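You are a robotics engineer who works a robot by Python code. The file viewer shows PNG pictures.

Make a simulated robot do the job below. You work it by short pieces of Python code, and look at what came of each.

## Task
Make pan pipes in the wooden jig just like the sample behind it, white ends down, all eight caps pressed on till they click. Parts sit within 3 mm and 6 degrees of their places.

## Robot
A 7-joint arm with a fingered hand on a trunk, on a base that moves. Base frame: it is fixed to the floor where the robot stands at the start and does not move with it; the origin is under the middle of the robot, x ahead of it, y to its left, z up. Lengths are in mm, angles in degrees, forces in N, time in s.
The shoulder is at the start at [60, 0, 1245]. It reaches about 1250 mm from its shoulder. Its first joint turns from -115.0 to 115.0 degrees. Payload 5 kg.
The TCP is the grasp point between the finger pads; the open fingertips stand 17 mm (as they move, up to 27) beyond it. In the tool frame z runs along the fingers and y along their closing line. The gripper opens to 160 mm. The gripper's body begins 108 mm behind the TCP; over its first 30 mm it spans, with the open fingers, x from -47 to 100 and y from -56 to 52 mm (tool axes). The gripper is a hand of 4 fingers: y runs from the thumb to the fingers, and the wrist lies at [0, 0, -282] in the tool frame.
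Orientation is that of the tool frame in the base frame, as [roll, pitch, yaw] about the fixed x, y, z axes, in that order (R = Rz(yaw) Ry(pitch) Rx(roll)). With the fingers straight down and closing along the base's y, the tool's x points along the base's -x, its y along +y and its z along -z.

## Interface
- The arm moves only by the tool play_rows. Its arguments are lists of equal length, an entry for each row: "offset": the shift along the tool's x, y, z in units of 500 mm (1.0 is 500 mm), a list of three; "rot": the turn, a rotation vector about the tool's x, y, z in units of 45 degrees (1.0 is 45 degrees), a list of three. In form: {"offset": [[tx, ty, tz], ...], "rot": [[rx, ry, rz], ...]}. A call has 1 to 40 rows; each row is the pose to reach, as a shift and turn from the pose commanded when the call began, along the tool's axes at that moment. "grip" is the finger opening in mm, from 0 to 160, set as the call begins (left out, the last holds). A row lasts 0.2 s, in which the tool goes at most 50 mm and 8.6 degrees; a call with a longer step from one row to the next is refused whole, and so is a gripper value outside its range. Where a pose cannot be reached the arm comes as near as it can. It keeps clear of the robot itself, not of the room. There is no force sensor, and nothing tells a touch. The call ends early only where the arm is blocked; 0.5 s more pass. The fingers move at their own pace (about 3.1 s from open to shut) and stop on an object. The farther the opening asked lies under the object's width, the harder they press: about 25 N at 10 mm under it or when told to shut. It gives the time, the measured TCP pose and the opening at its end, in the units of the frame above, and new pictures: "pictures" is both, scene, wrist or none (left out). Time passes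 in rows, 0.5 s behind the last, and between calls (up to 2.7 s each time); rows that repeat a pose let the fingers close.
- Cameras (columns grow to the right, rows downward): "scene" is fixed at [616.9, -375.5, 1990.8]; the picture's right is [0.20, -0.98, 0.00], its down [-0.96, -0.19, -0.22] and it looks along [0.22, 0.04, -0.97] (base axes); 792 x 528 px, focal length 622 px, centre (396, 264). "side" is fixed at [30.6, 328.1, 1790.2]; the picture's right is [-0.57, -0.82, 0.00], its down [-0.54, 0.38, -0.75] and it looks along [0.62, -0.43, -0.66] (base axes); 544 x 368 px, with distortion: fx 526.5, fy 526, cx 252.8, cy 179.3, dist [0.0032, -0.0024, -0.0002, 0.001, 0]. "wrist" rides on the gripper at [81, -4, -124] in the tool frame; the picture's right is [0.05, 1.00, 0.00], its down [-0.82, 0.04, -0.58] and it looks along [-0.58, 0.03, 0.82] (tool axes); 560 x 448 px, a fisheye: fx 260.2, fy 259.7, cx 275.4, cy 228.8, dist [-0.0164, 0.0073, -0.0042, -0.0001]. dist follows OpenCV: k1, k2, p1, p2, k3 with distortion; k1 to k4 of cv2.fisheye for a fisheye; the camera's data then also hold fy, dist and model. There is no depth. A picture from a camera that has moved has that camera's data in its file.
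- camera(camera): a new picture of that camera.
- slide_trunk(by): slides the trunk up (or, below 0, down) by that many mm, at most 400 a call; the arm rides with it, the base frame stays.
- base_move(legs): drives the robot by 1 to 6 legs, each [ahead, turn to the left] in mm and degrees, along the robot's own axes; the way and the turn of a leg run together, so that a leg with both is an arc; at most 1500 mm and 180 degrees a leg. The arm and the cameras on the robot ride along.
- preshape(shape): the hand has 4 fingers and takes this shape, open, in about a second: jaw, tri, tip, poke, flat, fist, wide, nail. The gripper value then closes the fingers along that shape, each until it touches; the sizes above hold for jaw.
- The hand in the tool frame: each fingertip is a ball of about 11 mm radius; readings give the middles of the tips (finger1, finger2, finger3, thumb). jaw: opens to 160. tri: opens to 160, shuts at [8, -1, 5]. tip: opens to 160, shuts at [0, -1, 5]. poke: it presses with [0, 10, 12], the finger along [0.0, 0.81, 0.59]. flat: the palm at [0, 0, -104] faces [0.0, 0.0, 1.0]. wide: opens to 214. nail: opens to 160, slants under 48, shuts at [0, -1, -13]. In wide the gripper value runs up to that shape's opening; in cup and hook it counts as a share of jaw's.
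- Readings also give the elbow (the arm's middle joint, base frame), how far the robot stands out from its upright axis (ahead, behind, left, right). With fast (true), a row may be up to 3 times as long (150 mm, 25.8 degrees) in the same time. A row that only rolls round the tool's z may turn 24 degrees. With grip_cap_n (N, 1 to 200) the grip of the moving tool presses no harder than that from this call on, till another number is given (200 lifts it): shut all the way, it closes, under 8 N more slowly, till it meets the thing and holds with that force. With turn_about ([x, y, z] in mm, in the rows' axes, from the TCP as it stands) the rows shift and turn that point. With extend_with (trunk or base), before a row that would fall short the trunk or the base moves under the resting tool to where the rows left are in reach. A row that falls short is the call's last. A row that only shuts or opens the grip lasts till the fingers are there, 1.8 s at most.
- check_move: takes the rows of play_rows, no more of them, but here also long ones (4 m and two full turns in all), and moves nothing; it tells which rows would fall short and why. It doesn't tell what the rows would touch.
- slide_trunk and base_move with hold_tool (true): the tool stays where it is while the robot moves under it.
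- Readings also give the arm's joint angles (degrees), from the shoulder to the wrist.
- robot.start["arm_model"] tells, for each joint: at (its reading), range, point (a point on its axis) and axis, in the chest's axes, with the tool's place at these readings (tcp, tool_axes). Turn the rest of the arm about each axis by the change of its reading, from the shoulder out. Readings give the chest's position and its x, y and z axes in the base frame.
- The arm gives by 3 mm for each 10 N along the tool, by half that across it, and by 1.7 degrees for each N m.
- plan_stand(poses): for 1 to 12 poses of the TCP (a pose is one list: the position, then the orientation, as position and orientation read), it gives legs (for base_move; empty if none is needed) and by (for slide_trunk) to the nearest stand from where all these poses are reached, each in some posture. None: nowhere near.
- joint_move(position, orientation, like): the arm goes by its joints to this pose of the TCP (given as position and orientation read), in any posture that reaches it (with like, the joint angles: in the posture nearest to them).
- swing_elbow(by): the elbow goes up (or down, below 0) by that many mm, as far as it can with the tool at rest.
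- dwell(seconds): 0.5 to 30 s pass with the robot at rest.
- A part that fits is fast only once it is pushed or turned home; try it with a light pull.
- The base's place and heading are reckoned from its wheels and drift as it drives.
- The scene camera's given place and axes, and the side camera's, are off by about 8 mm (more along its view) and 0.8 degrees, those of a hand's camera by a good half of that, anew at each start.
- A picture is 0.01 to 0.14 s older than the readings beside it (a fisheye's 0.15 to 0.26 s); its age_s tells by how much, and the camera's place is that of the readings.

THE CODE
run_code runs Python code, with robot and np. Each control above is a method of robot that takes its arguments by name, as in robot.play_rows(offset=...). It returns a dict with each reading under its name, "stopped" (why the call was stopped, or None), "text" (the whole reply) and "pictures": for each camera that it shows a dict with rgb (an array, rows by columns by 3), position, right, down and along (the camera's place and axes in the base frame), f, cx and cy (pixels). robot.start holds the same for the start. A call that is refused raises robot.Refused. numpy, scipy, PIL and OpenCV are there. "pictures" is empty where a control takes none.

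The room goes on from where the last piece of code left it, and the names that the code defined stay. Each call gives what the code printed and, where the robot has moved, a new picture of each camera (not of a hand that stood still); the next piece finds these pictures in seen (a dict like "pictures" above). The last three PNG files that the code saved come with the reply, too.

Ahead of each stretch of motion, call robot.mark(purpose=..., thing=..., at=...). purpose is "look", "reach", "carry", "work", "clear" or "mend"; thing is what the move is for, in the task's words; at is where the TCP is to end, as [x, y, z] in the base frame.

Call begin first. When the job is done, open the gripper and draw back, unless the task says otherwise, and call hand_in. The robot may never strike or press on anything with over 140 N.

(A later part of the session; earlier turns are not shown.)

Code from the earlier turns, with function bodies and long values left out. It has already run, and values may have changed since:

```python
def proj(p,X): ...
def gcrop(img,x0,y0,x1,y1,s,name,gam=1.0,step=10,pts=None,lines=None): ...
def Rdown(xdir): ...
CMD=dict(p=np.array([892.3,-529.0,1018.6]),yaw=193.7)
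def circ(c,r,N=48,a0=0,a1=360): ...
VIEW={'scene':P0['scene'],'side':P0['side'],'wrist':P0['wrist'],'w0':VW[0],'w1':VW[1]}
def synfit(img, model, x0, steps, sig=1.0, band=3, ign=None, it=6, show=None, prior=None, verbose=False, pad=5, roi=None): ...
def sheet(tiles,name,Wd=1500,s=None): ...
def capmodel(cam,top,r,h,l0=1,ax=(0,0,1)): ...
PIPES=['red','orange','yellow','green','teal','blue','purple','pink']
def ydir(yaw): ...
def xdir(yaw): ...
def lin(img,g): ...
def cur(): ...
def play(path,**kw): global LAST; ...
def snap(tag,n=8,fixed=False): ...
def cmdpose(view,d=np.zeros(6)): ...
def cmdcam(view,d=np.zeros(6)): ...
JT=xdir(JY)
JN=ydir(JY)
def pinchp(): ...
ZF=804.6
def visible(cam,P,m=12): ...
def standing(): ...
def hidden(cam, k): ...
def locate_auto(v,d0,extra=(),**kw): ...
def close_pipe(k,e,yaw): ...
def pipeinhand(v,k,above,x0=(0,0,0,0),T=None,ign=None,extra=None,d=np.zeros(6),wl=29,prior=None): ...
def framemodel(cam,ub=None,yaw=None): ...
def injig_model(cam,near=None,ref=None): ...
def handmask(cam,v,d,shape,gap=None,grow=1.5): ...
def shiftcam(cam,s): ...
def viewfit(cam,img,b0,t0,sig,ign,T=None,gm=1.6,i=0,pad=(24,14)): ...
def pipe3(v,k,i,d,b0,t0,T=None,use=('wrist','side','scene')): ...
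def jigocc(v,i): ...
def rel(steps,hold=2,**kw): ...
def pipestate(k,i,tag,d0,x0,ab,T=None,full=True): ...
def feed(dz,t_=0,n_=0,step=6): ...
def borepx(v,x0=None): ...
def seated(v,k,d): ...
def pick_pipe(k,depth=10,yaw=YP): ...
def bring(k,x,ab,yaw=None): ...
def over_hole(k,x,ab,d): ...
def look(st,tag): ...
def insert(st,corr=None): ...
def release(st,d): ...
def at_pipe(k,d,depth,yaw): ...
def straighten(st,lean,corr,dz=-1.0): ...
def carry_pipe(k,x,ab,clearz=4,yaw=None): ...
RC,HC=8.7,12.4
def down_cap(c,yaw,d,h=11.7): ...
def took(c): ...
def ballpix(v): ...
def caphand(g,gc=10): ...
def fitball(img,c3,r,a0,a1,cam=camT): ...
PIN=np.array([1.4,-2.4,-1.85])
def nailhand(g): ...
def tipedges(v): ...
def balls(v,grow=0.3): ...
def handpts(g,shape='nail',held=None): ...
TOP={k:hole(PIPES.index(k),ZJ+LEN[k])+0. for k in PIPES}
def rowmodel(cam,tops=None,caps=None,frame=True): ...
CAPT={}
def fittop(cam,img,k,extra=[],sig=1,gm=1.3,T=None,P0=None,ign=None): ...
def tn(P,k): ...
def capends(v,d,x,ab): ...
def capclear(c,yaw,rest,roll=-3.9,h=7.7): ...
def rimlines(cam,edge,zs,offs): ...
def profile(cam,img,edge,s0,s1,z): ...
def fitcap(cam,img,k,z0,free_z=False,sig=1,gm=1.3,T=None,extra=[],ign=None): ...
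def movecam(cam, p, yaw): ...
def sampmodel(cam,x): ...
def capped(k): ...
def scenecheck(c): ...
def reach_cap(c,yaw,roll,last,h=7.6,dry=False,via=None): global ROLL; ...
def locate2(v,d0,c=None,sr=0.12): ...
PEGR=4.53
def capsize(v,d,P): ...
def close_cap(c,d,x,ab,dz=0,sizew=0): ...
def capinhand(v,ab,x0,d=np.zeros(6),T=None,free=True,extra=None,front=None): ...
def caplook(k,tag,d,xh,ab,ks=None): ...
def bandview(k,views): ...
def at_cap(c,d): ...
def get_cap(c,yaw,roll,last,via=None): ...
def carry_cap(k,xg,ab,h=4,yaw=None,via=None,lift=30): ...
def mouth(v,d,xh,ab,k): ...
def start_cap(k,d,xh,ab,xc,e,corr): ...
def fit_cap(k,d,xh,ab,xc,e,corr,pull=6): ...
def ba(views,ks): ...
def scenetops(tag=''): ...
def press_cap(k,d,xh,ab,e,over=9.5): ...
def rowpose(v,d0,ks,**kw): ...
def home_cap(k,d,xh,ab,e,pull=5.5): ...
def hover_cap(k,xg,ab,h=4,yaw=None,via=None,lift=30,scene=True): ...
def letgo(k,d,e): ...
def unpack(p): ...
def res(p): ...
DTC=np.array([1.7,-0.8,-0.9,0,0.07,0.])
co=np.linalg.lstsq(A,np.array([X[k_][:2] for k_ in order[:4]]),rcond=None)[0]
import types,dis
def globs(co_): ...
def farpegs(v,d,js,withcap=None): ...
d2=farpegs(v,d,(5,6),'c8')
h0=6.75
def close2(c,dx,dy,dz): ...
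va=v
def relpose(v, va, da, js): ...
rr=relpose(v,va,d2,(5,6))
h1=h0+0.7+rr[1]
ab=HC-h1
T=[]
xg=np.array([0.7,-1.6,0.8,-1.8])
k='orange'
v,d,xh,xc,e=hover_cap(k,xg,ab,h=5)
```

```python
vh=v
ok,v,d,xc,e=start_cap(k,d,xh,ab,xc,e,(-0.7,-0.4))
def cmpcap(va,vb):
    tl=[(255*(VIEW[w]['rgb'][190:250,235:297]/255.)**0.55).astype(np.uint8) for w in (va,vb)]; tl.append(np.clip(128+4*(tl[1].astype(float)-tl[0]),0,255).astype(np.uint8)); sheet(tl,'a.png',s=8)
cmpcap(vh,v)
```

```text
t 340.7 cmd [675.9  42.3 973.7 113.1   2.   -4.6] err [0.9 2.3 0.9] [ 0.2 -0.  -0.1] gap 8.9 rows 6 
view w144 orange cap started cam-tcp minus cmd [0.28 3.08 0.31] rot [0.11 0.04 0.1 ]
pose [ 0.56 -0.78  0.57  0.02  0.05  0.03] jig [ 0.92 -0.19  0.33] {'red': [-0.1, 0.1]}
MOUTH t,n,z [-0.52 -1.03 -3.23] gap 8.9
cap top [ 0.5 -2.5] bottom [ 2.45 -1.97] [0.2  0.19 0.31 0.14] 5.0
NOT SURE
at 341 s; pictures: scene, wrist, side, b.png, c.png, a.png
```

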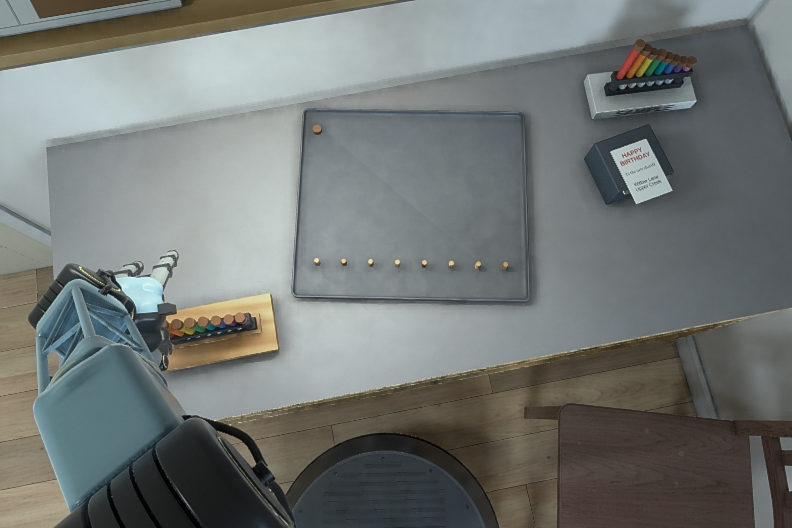

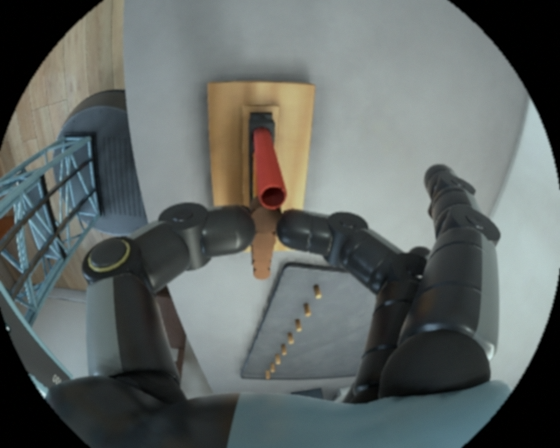

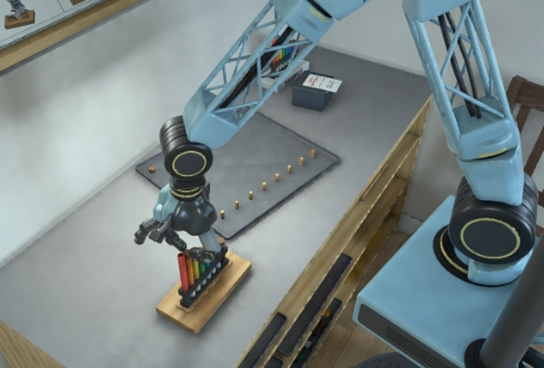

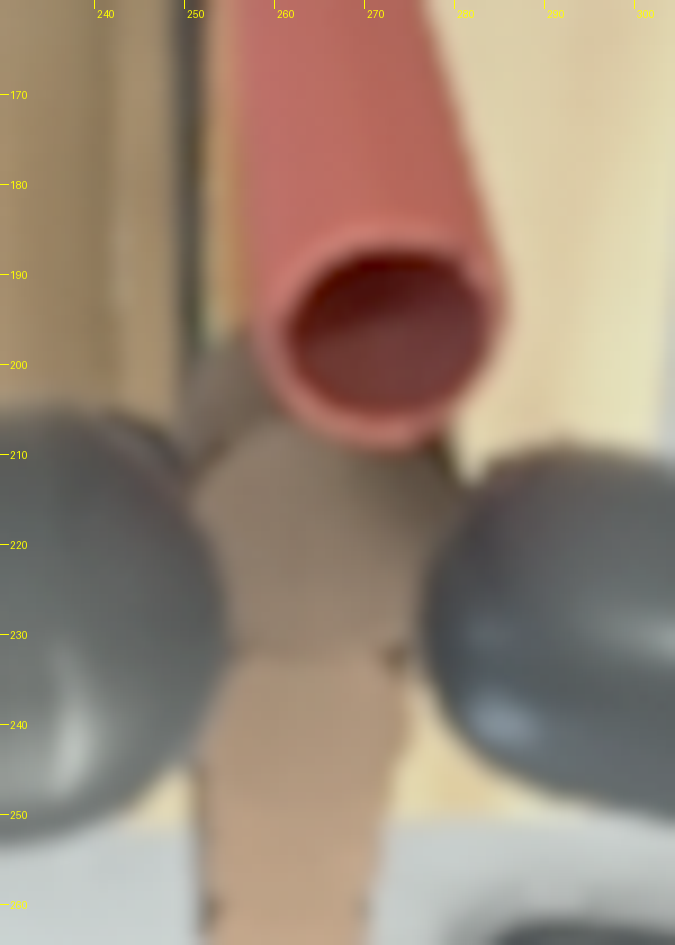

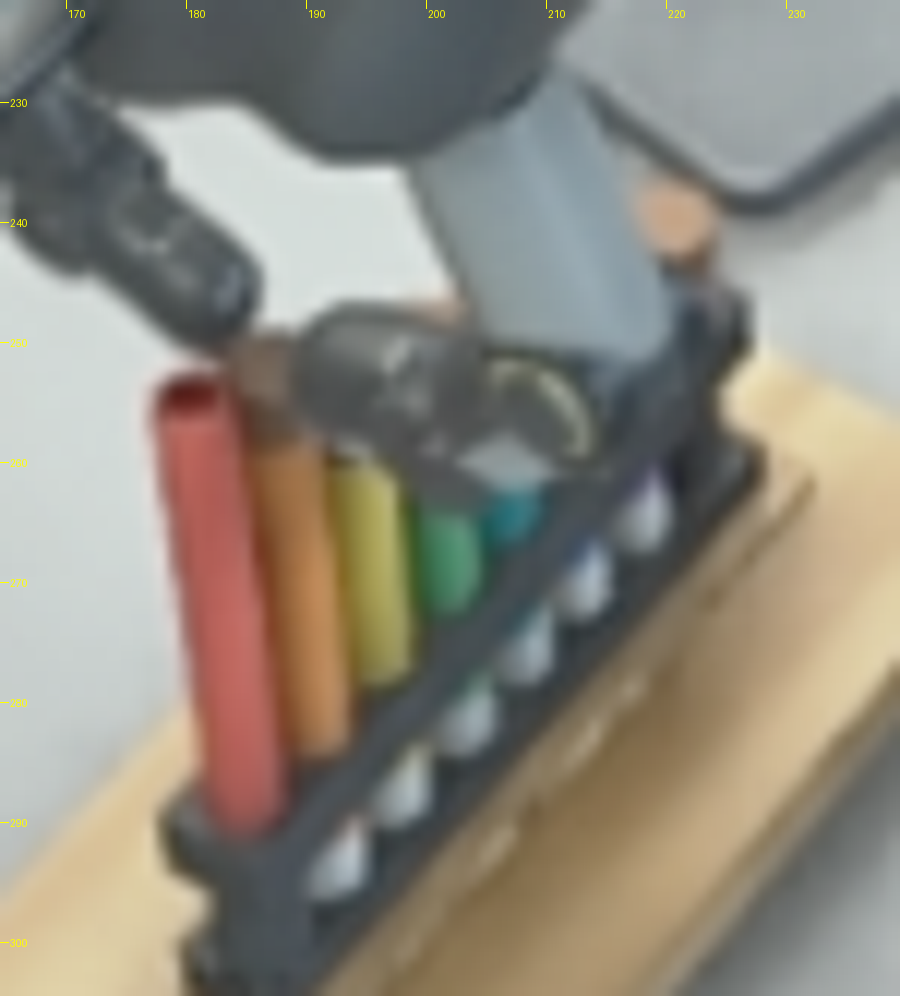

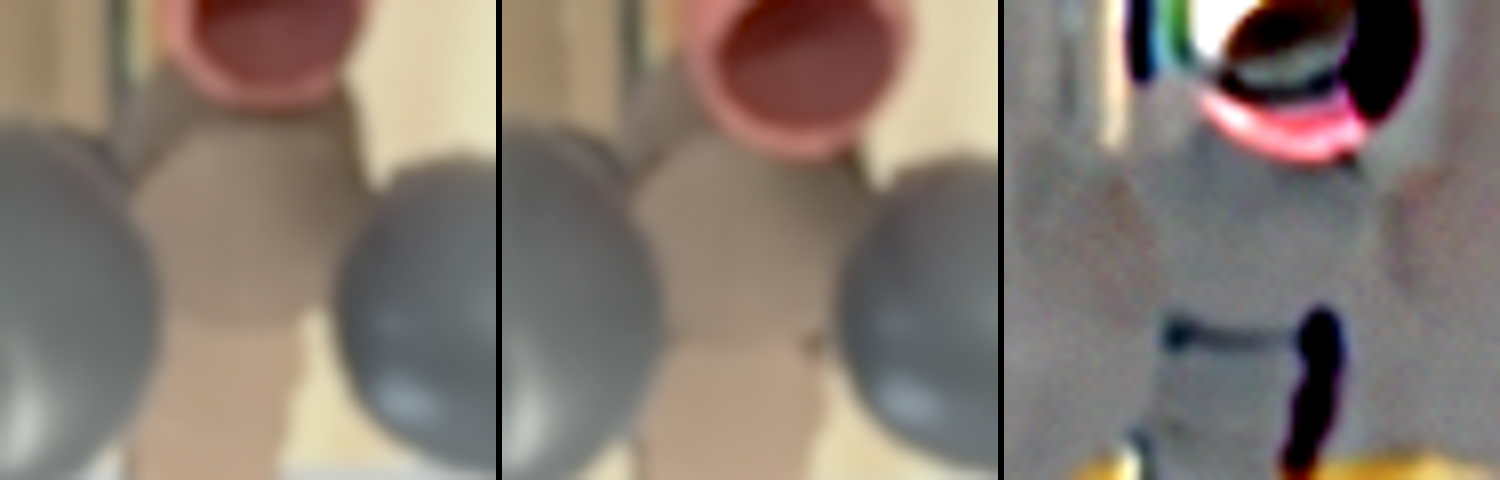

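```python
def en(w,lo,hi,box=(190,245,238,294)):
    a=VIEW[w]['rgb'][box[0]:box[1],box[2]:box[3]].astype(float); return np.clip((a-lo)/(hi-lo)*255,0,255).astype(np.uint8)
print(VIEW[vh]['rgb'][220,265],VIEW[v]['rgb'][220,265])
sheet([en(vh,30,150),en(v,30,150)],'a.png',s=13)
def capfree(v,d,ab0,x0,k):
    cam=cmdcam(v,d); tp,tR=cmdpose(v,d); pp=tp+tR@PIN; M=Rdown(VIEW[v]['cmd'][1]); B_=balls(v); i=PIPES.index(k); M_=rowmodel(cam); front=[p for p in M_ if 80<=p[1]<80+8*i]
    for ab_ in ab0:
        T=[]; print(round(ab_,1),end=' '); x,b,t=capinhand(v,ab_,x0,d=d,T=T,extra=M_,front=front); e_=b-TOP[k]; print('     mouth',np.round([e_@JT,e_@JN,e_[2]],2))
capfree(v,d,[ab,ab+1,ab+2,ab+3],(0.7,-1.7,0.9,-1.7),k)
tl=[(255*(VIEW[w]['side'][240:275,172:200]/255.)**0.7).astype(np.uint8) for w in (vh,v)]; sheet(tl,'b.png',s=24)
```

```text
[98 77 60] [94 74 58]
4.7 cap top [ 0.47 -2.52] bottom [ 2.48 -1.97] [0.18 0.17 0.34 0.13] 4.9
     mouth [ 1.11 -1.3  -3.23]
5.7 cap top [ 0.99 -2.57] bottom [ 2.94 -2.05] [0.18 0.2  0.29 0.13] 5.0
     mouth [ 1.57 -1.38 -2.23]
6.7 cap top [ 1.2  -2.87] bottom [ 3.52 -2.11] [0.14 0.17 0.26 0.11] 4.8
     mouth [ 2.15 -1.44 -1.23]
7.7 cap top [ 0.31 -4.95] bottom [ 4.74 -1.8 ] [0.17 0.2  0.45 0.1 ] 4.2
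     mouth [ 3.38 -1.14 -0.23]
at 341 s; pictures: a.png, b.png
```

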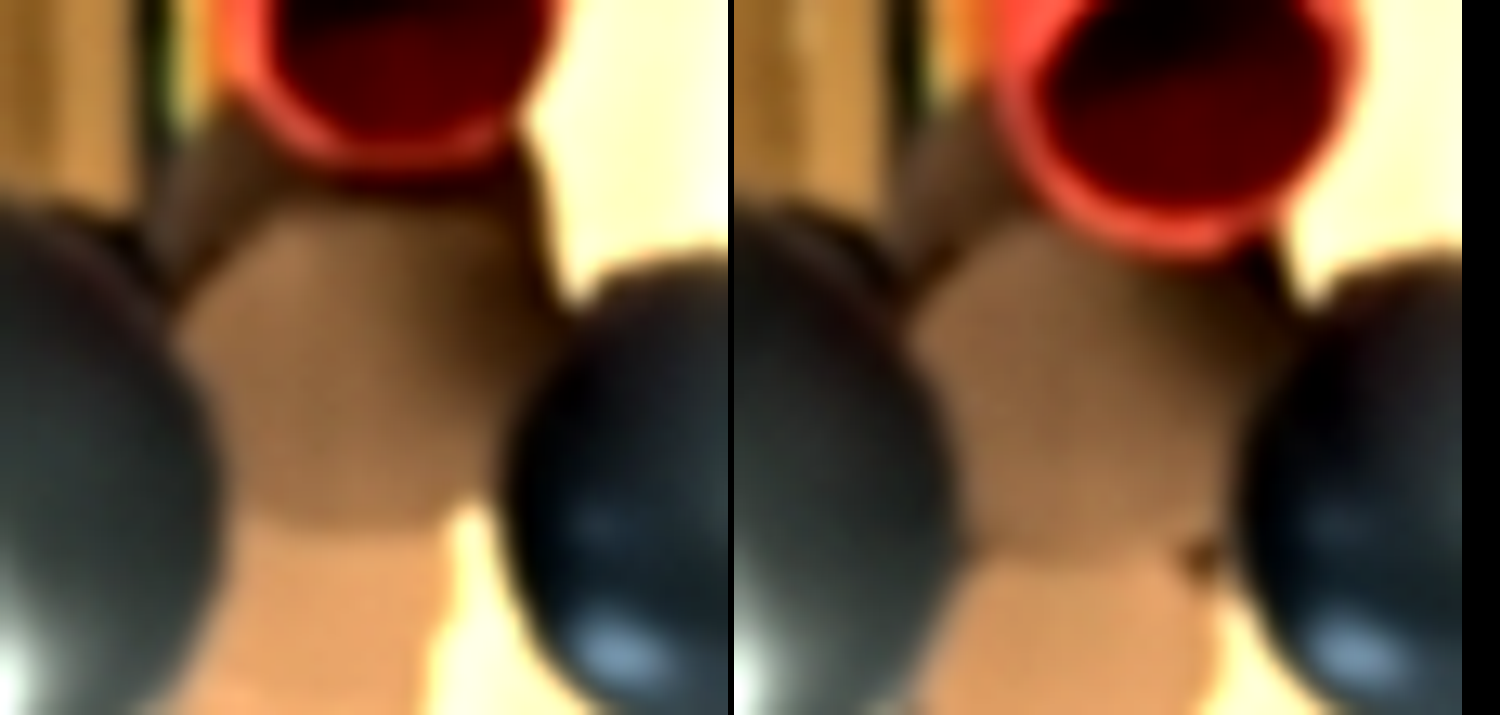

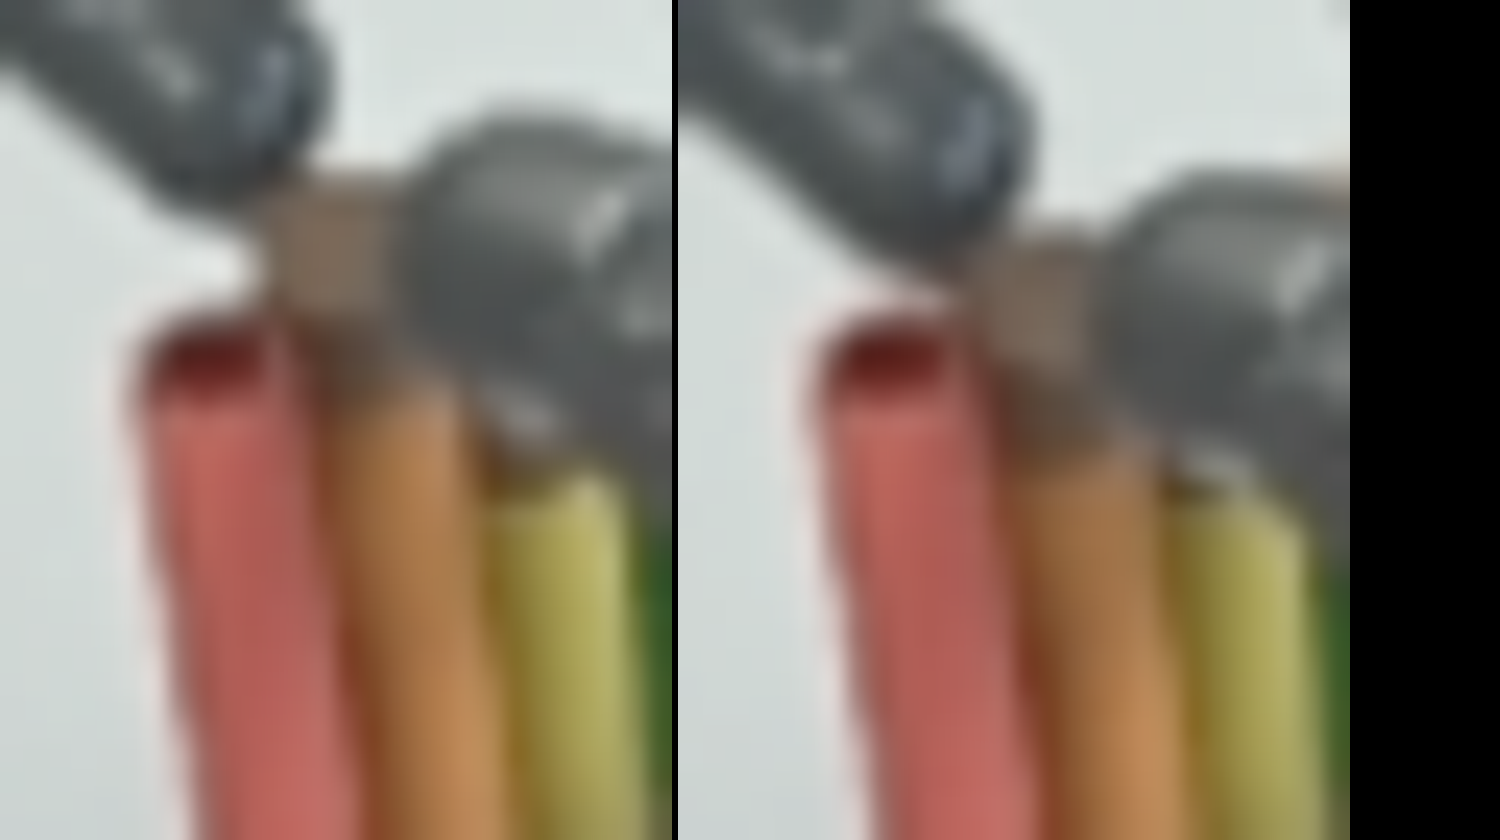

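```python
cam=cmdcam(v,d); b_,t_=capends(v,d,xh+[0.5,0,0.5,0],ab)
gcrop(VIEW[v]['rgb'],238,188,294,250,16,'a.png',0.6,lines=[proj(cam,circ(CAPT['yellow'],RC)),proj(cam,circ(t_,RC)),proj(cam,circ(b_,RC)),proj(cam,circ(CAPT['green'],RC))])
a=VIEW[v]['rgb'][222:240,260:270].astype(float).mean(1); b=VIEW[vh]['rgb'][222:240,260:270].astype(float).mean(1); print(np.c_[np.arange(222,240),a[:,0],b[:,0]].round(1))
A_,B_=[VIEW[w]['side'][245:295,172:205].astype(float) for w in (vh,v)]; B_*=np.median(A_)/np.median(B_)
sheet([A_.astype(np.uint8),np.clip(B_,0,255).astype(np.uint8),np.clip(128+4*(B_-A_),0,255).astype(np.uint8)],'b.png',s=15)
```

```text
[[222.   95.   98. ]
 [223.   96.3  99.6]
 [224.   98.4 101. ]
 [225.  100.6 103. ]
 [226.  103.1 105. ]
 [227.  104.9 106.8]
 [228.  105.9 107.8]
 [229.  106.5 109.6]
 [230.  108.2 115.4]
 [231.  110.5 126. ]
 [232.  113.9 134.2]
 [233.  119.7 137.9]
 [234.  126.6 138.6]
 [235.  129.9 138.8]
 [236.  130.6 139.2]
 [237.  131.3 139.6]
 [238.  131.8 140.2]
 [239.  132.5 140.4]]
at 341 s; pictures: a.png, b.png
```

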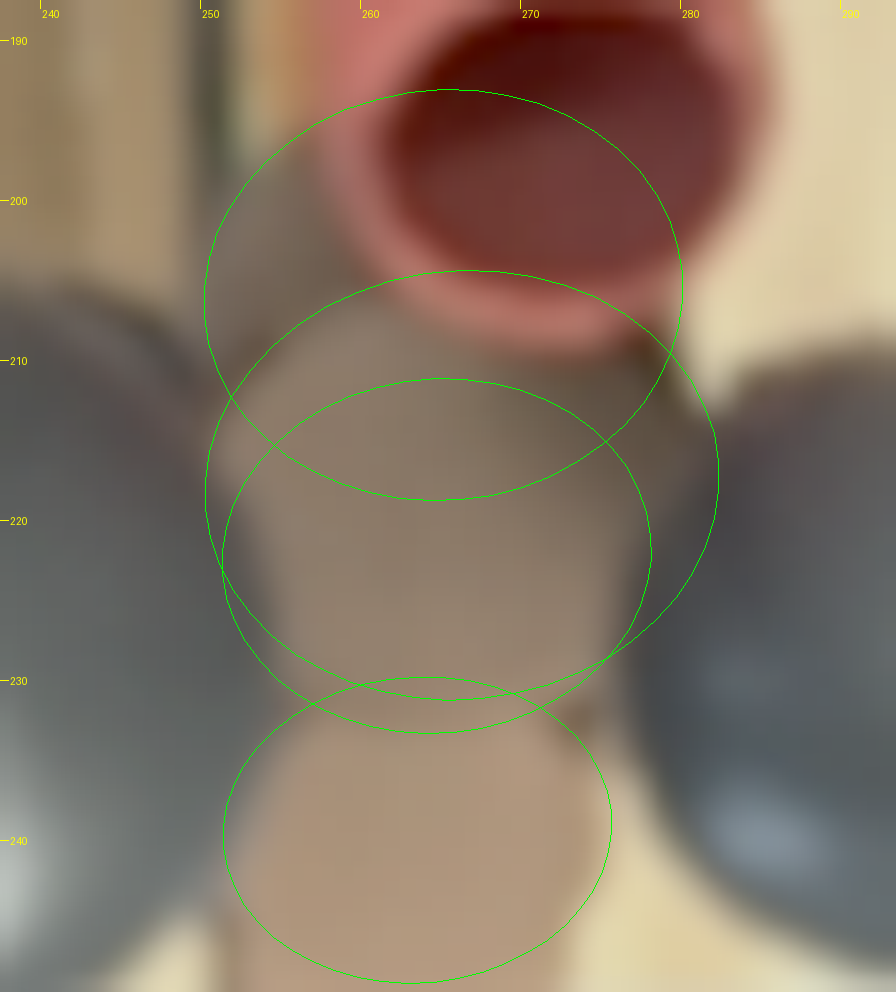

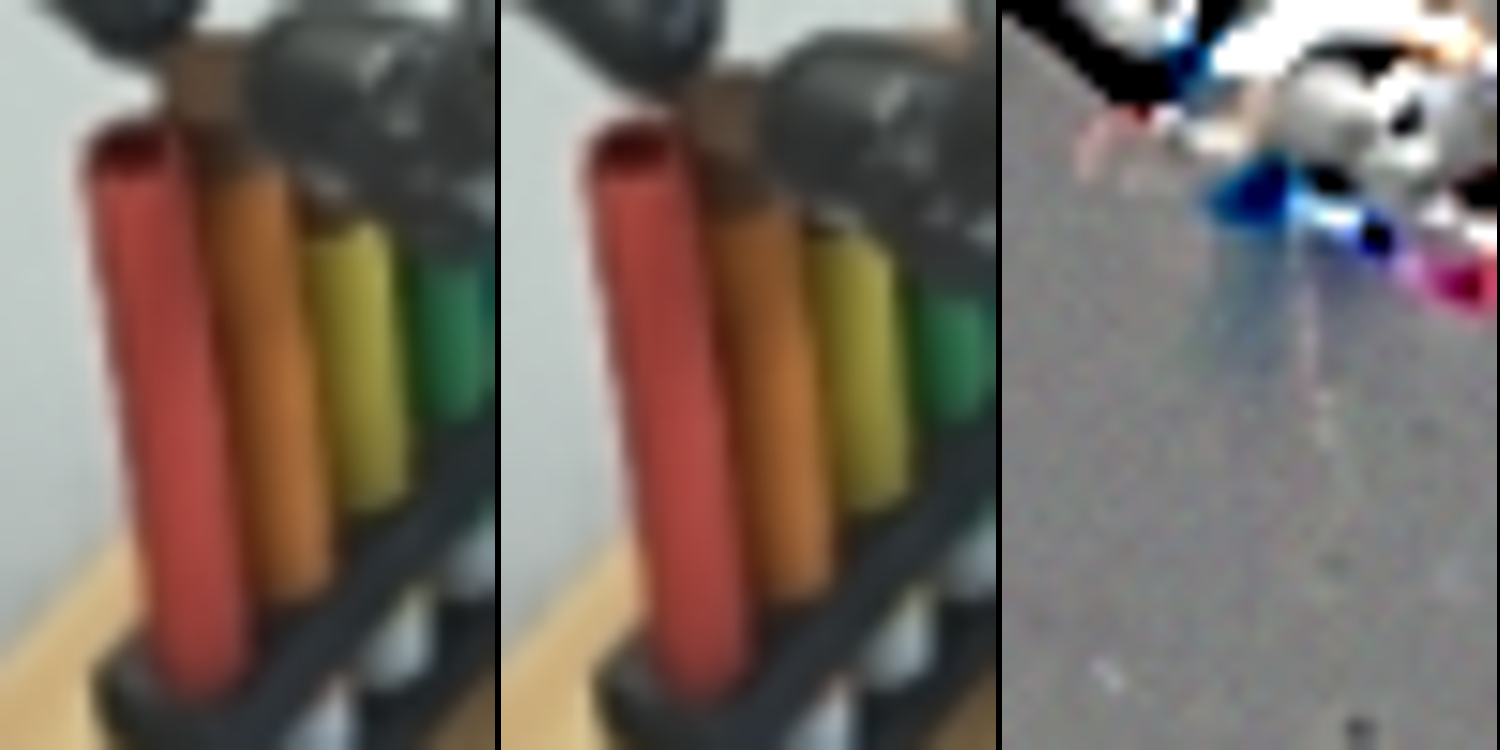

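```python
vs_=v
rel([(0.1,0.6,-1.2),(0.15,0.8,-3.0)])
v,d,xc,e=caplook(k,'further',d,xh,ab); cmpcap(vh,v)
```

```text
t 341.7 cmd [676.6  42.8 970.7 113.1   2.   -4.6] err [-0.1  3.1 -0.1] [ 0.2  0.1 -0.1] gap 8.9 rows 4 
view w145 orange cap further cam-tcp minus cmd [0.42 3.49 0.29] rot [0.19 0.07 0.09]
pose [ 0.66 -0.82  0.94  0.05  0.06  0.03] jig [ 0.87 -0.26  0.64] {'red': [-0.0, 0.1]}
MOUTH t,n,z [-0.44 -0.15 -5.86] gap 8.9
cap top [ 0.49 -2.41] bottom [ 2.03 -2.23] [0.2  0.15 0.61 0.24] 4.6
at 342 s; pictures: scene, wrist, side, b.png, c.png, a.png
```

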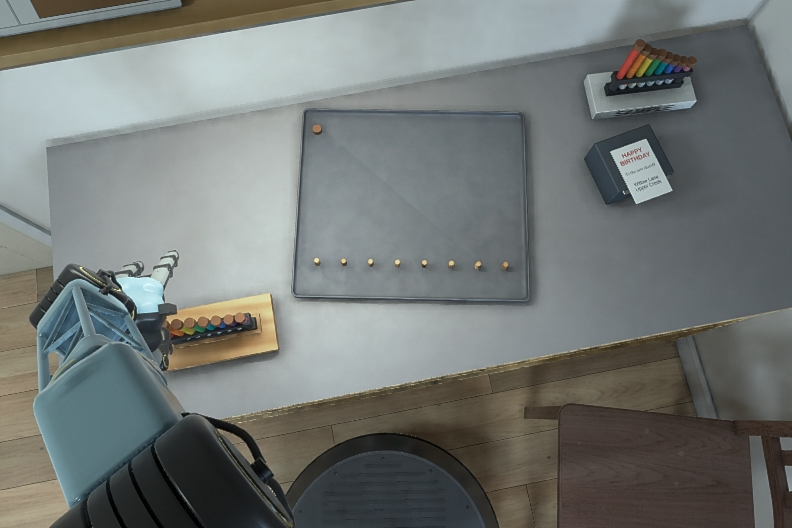

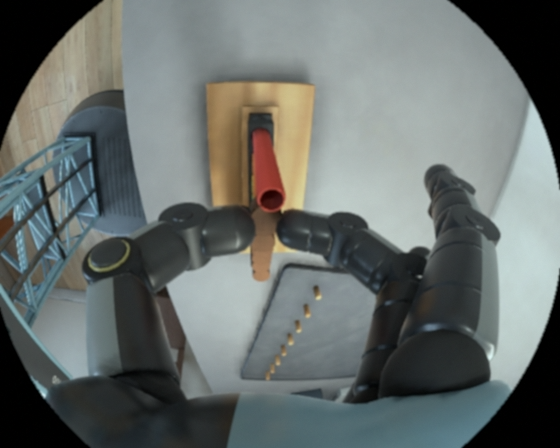

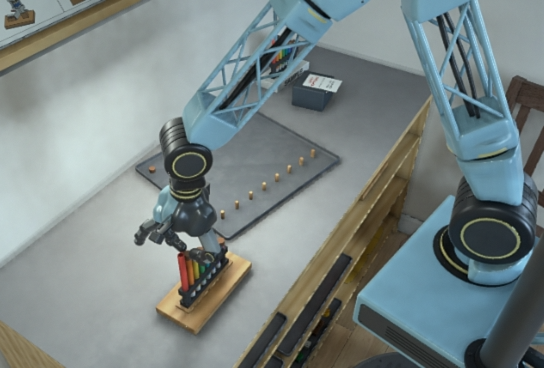

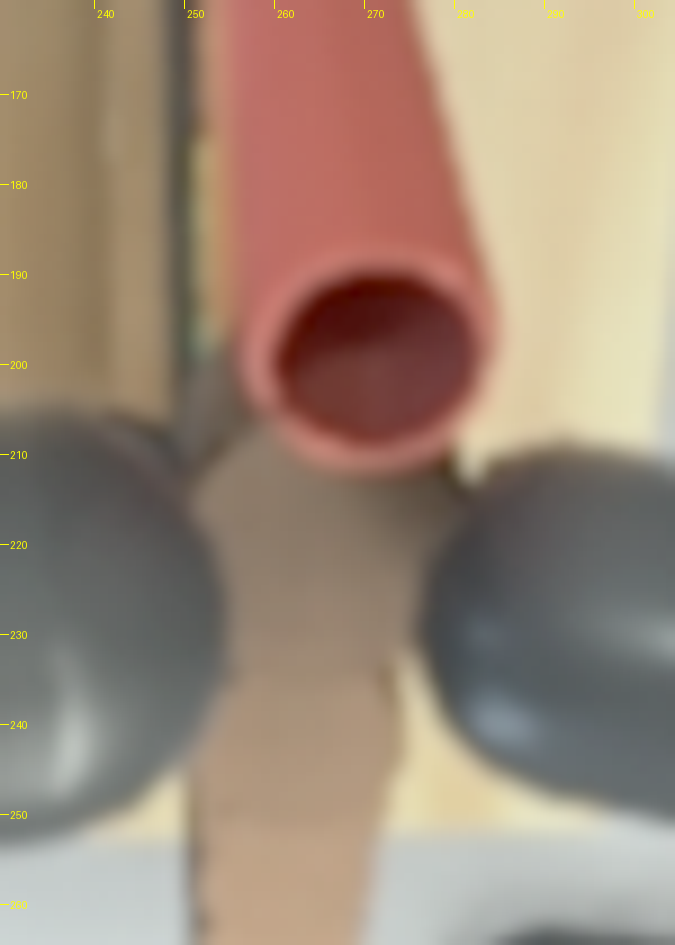

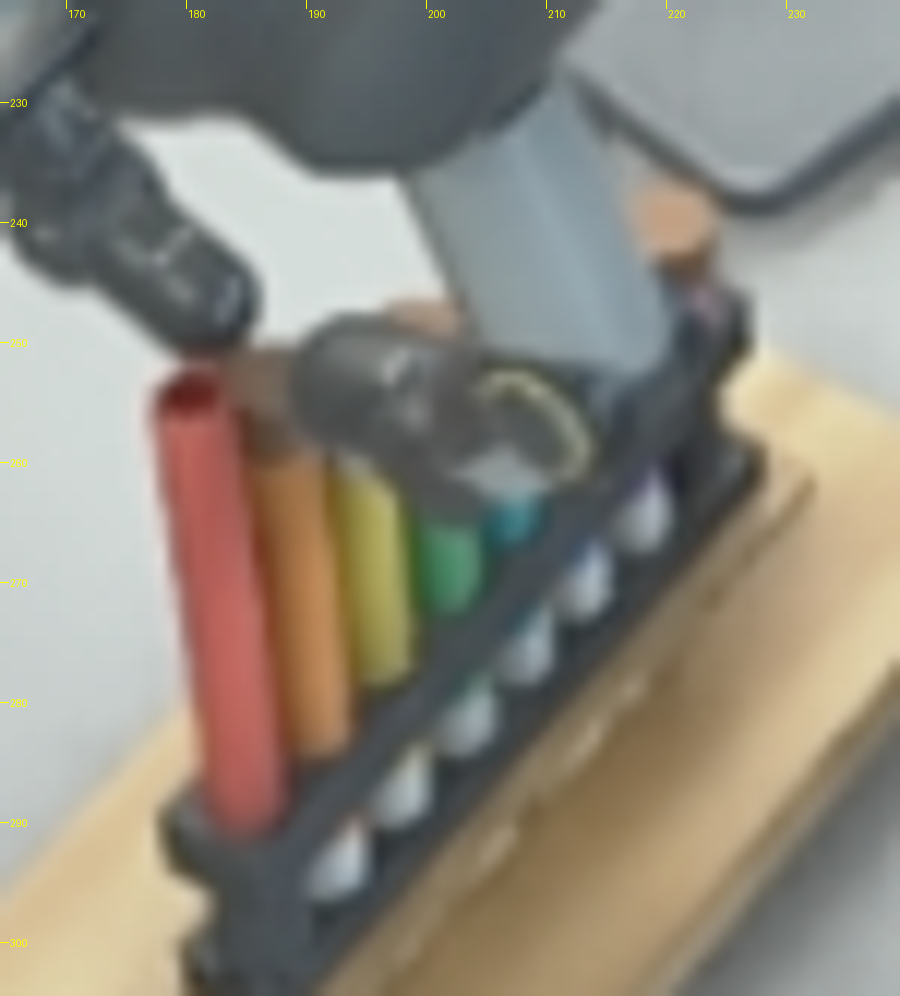

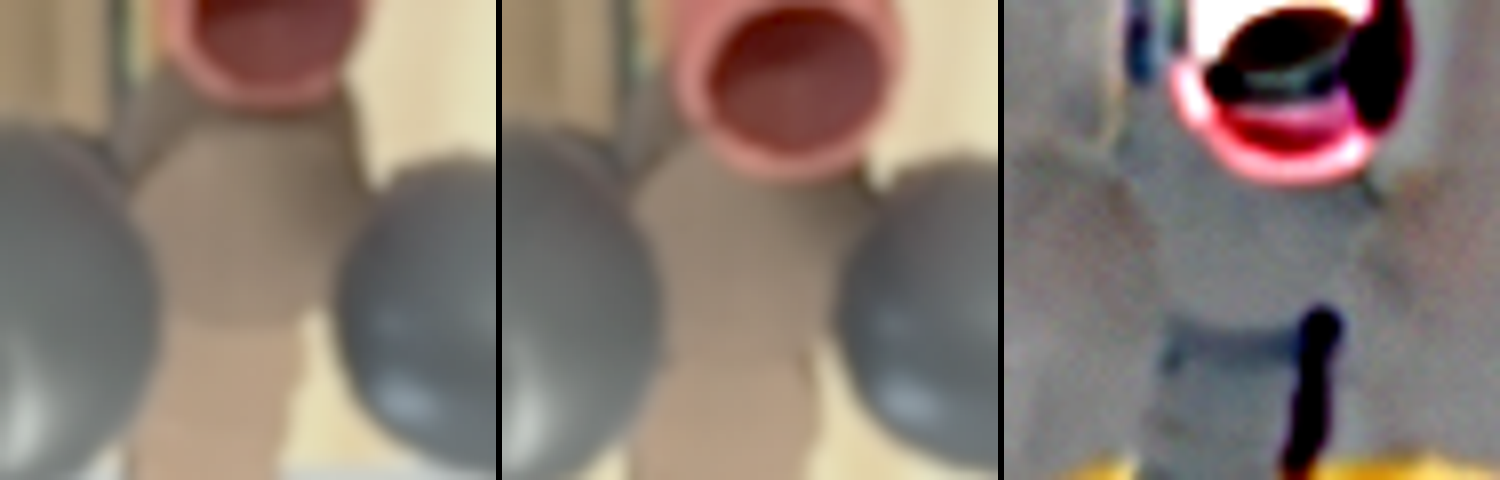

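```python
e[0]=0.0
ok,v,d,xc,e=home_cap(k,d,xh,ab,e,6); print(ok)
```

```text
t 343.2 cmd [676.2  42.6 957.5 113.1   2.   -4.6] err [ 0.2  3.  10.5] [ 0.5 -0.2 -0.1] gap 10.8 rows 7 
view w146 orange cap pressed cam-tcp minus cmd [0.12 4.76 8.2 ] rot [ 0.49 -0.1   0.01]
jig pose [ 1.32  1.09 10.3   0.05  0.05 -0.02]
MOUTH t,n,z [ 1.06  0.73 -9.74] gap 10.8
cap top [-0.19 -1.49] bottom [ 1.38 -1.41] [0.62 0.44 1.42 1.24] 8.2
arm gave 9.9 mm
t 344.5 cmd [676.7  42.8 974.1 113.1   2.   -4.6] err [ 1.1  3.5 -0.2] [0.2 0.1 0.1] gap 7.6 rows 6 
view w147 orange cap pulled cam-tcp minus cmd [ 1.17  1.89 -0.4 ] rot [0.17 0.13 0.04]
jig pose [ 1.21  0.08 -0.07  0.02  0.05  0.01]
MOUTH t,n,z [ 0.18  0.78 -3.51] gap 7.6
cap top [ 2.01 -1.02] bottom [ 1.37 -2.34] [0.25 0.2  0.53 0.23] 8.8
band brightening 4.0
True
at 345 s; pictures: scene, wrist, side, b.png, c.png, a.png
```

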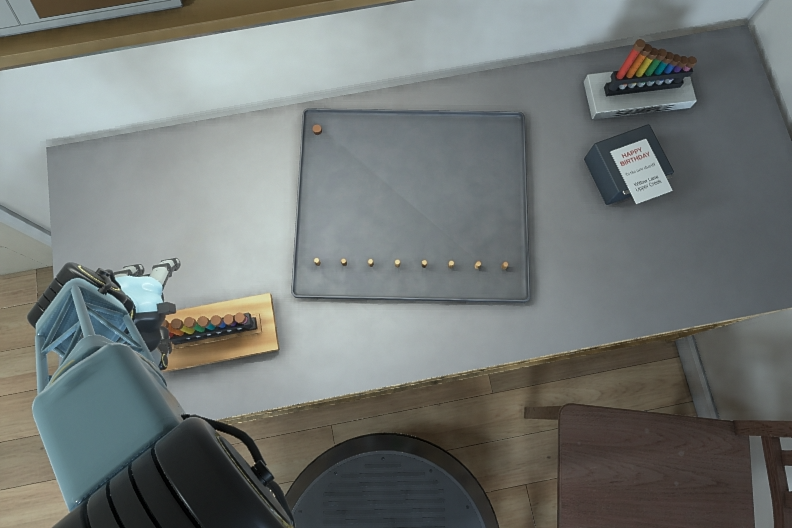

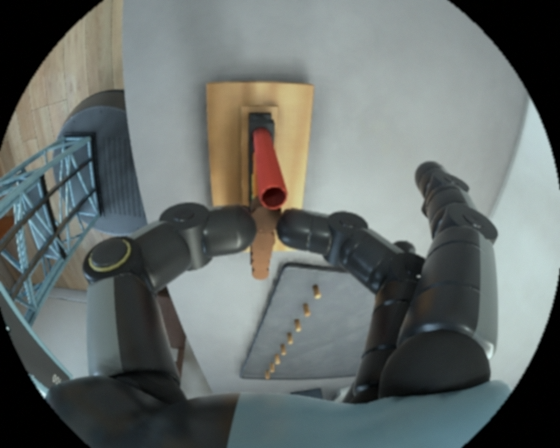

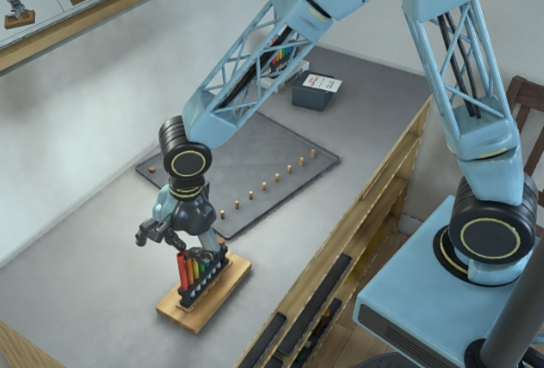

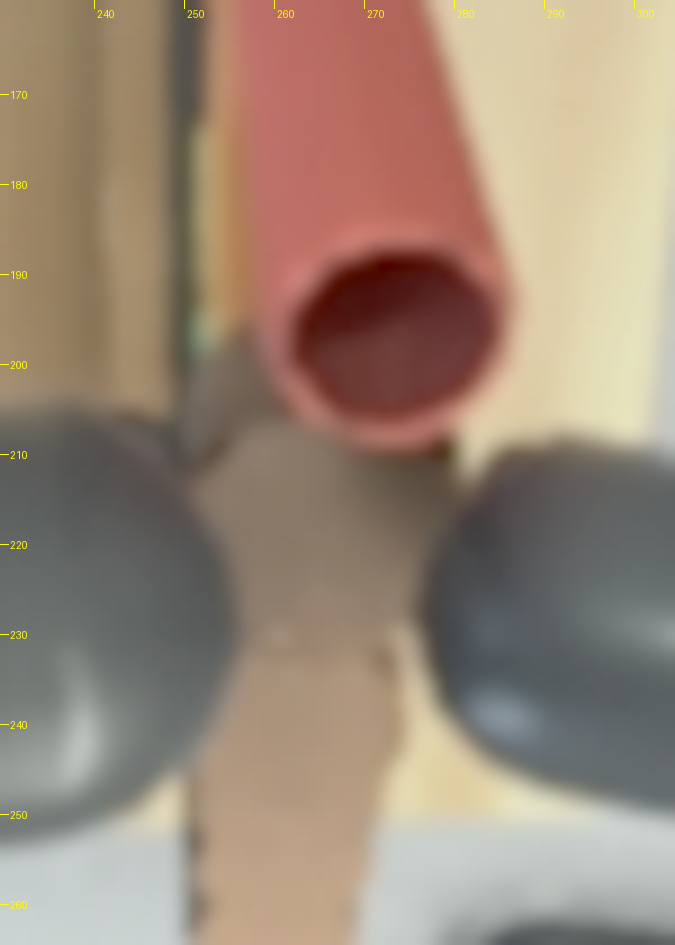

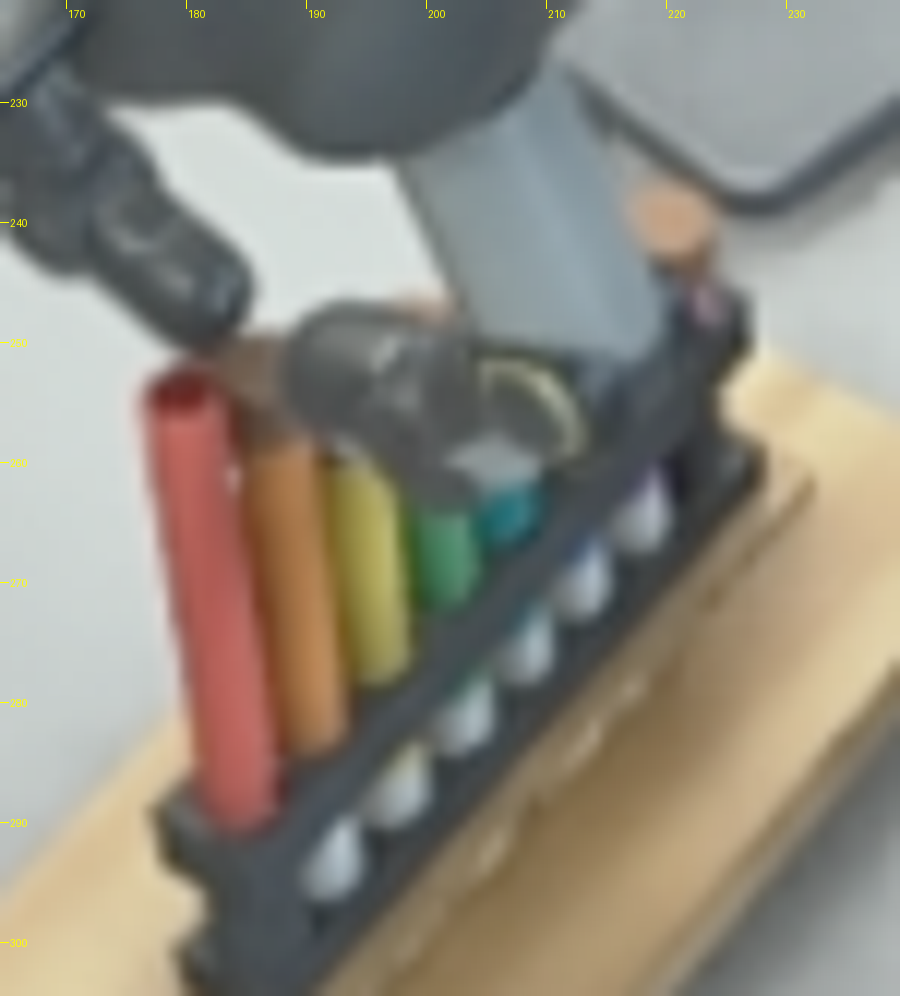

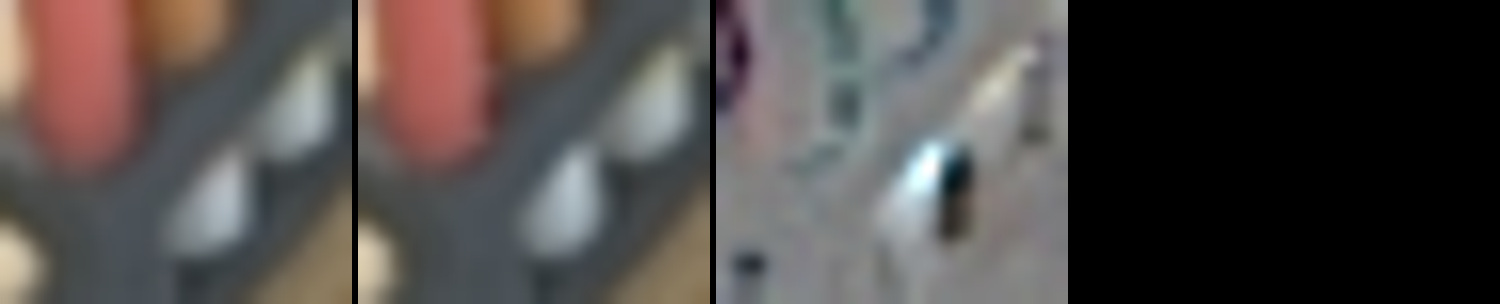

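```python
e=np.array([0.2,0.8,-3.0])
v,d=letgo(k,d,e)
def sidediff(va,vb,box=(238,312,168,238),s=7,fn='a.png'):
    A_,B_=[VIEW[w]['side'][box[0]:box[1],box[2]:box[3]].astype(float) for w in (va,vb)]; B_*=np.median(A_)/np.median(B_)
    sheet([(255*(A_/255)**.7).astype(np.uint8),(255*(np.clip(B_,0,255)/255)**.7).astype(np.uint8),np.clip(128+3*(B_-A_),0,255).astype(np.uint8)],fn,s=s)
sidediff('w145',v); sidediff('w145','w146',fn='b.png')
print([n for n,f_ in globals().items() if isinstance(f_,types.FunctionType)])
```

```text
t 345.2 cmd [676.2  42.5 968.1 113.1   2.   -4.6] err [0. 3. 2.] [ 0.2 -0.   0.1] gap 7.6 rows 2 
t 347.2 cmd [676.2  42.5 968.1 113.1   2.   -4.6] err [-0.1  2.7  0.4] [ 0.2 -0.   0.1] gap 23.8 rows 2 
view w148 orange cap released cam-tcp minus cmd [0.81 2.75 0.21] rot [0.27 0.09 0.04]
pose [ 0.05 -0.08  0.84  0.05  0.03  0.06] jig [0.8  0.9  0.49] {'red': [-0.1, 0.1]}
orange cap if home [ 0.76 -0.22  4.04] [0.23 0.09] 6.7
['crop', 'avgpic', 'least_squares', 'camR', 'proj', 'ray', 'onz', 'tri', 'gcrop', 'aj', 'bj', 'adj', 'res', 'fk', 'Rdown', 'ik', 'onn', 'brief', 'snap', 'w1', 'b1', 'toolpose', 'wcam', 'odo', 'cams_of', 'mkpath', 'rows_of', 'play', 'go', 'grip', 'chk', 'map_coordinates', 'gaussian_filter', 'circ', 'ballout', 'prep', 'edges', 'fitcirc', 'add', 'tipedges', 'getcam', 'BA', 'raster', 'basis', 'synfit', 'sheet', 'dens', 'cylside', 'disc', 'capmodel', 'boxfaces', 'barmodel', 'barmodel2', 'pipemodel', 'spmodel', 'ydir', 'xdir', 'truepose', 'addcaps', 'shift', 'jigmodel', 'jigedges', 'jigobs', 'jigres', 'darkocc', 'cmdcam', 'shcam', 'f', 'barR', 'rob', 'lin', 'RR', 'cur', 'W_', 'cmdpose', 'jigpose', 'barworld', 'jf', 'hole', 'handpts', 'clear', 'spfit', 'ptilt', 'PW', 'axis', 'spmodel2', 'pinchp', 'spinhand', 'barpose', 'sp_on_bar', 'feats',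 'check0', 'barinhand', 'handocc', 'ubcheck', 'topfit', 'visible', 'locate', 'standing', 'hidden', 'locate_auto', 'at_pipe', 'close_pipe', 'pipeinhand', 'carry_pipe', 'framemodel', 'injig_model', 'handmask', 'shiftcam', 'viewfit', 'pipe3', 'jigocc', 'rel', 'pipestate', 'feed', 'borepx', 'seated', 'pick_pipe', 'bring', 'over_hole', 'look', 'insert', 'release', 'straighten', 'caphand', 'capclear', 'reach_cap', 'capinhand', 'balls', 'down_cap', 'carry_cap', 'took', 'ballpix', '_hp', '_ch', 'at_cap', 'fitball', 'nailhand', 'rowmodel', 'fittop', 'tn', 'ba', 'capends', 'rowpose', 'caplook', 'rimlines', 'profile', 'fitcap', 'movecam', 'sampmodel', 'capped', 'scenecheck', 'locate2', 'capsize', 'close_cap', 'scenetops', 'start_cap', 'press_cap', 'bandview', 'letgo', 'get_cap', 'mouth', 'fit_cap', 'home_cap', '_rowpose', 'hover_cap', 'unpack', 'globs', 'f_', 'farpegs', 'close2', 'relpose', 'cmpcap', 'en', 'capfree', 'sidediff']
at 347 s; pictures: scene, wrist, side, c.png, a.png, b.png
```

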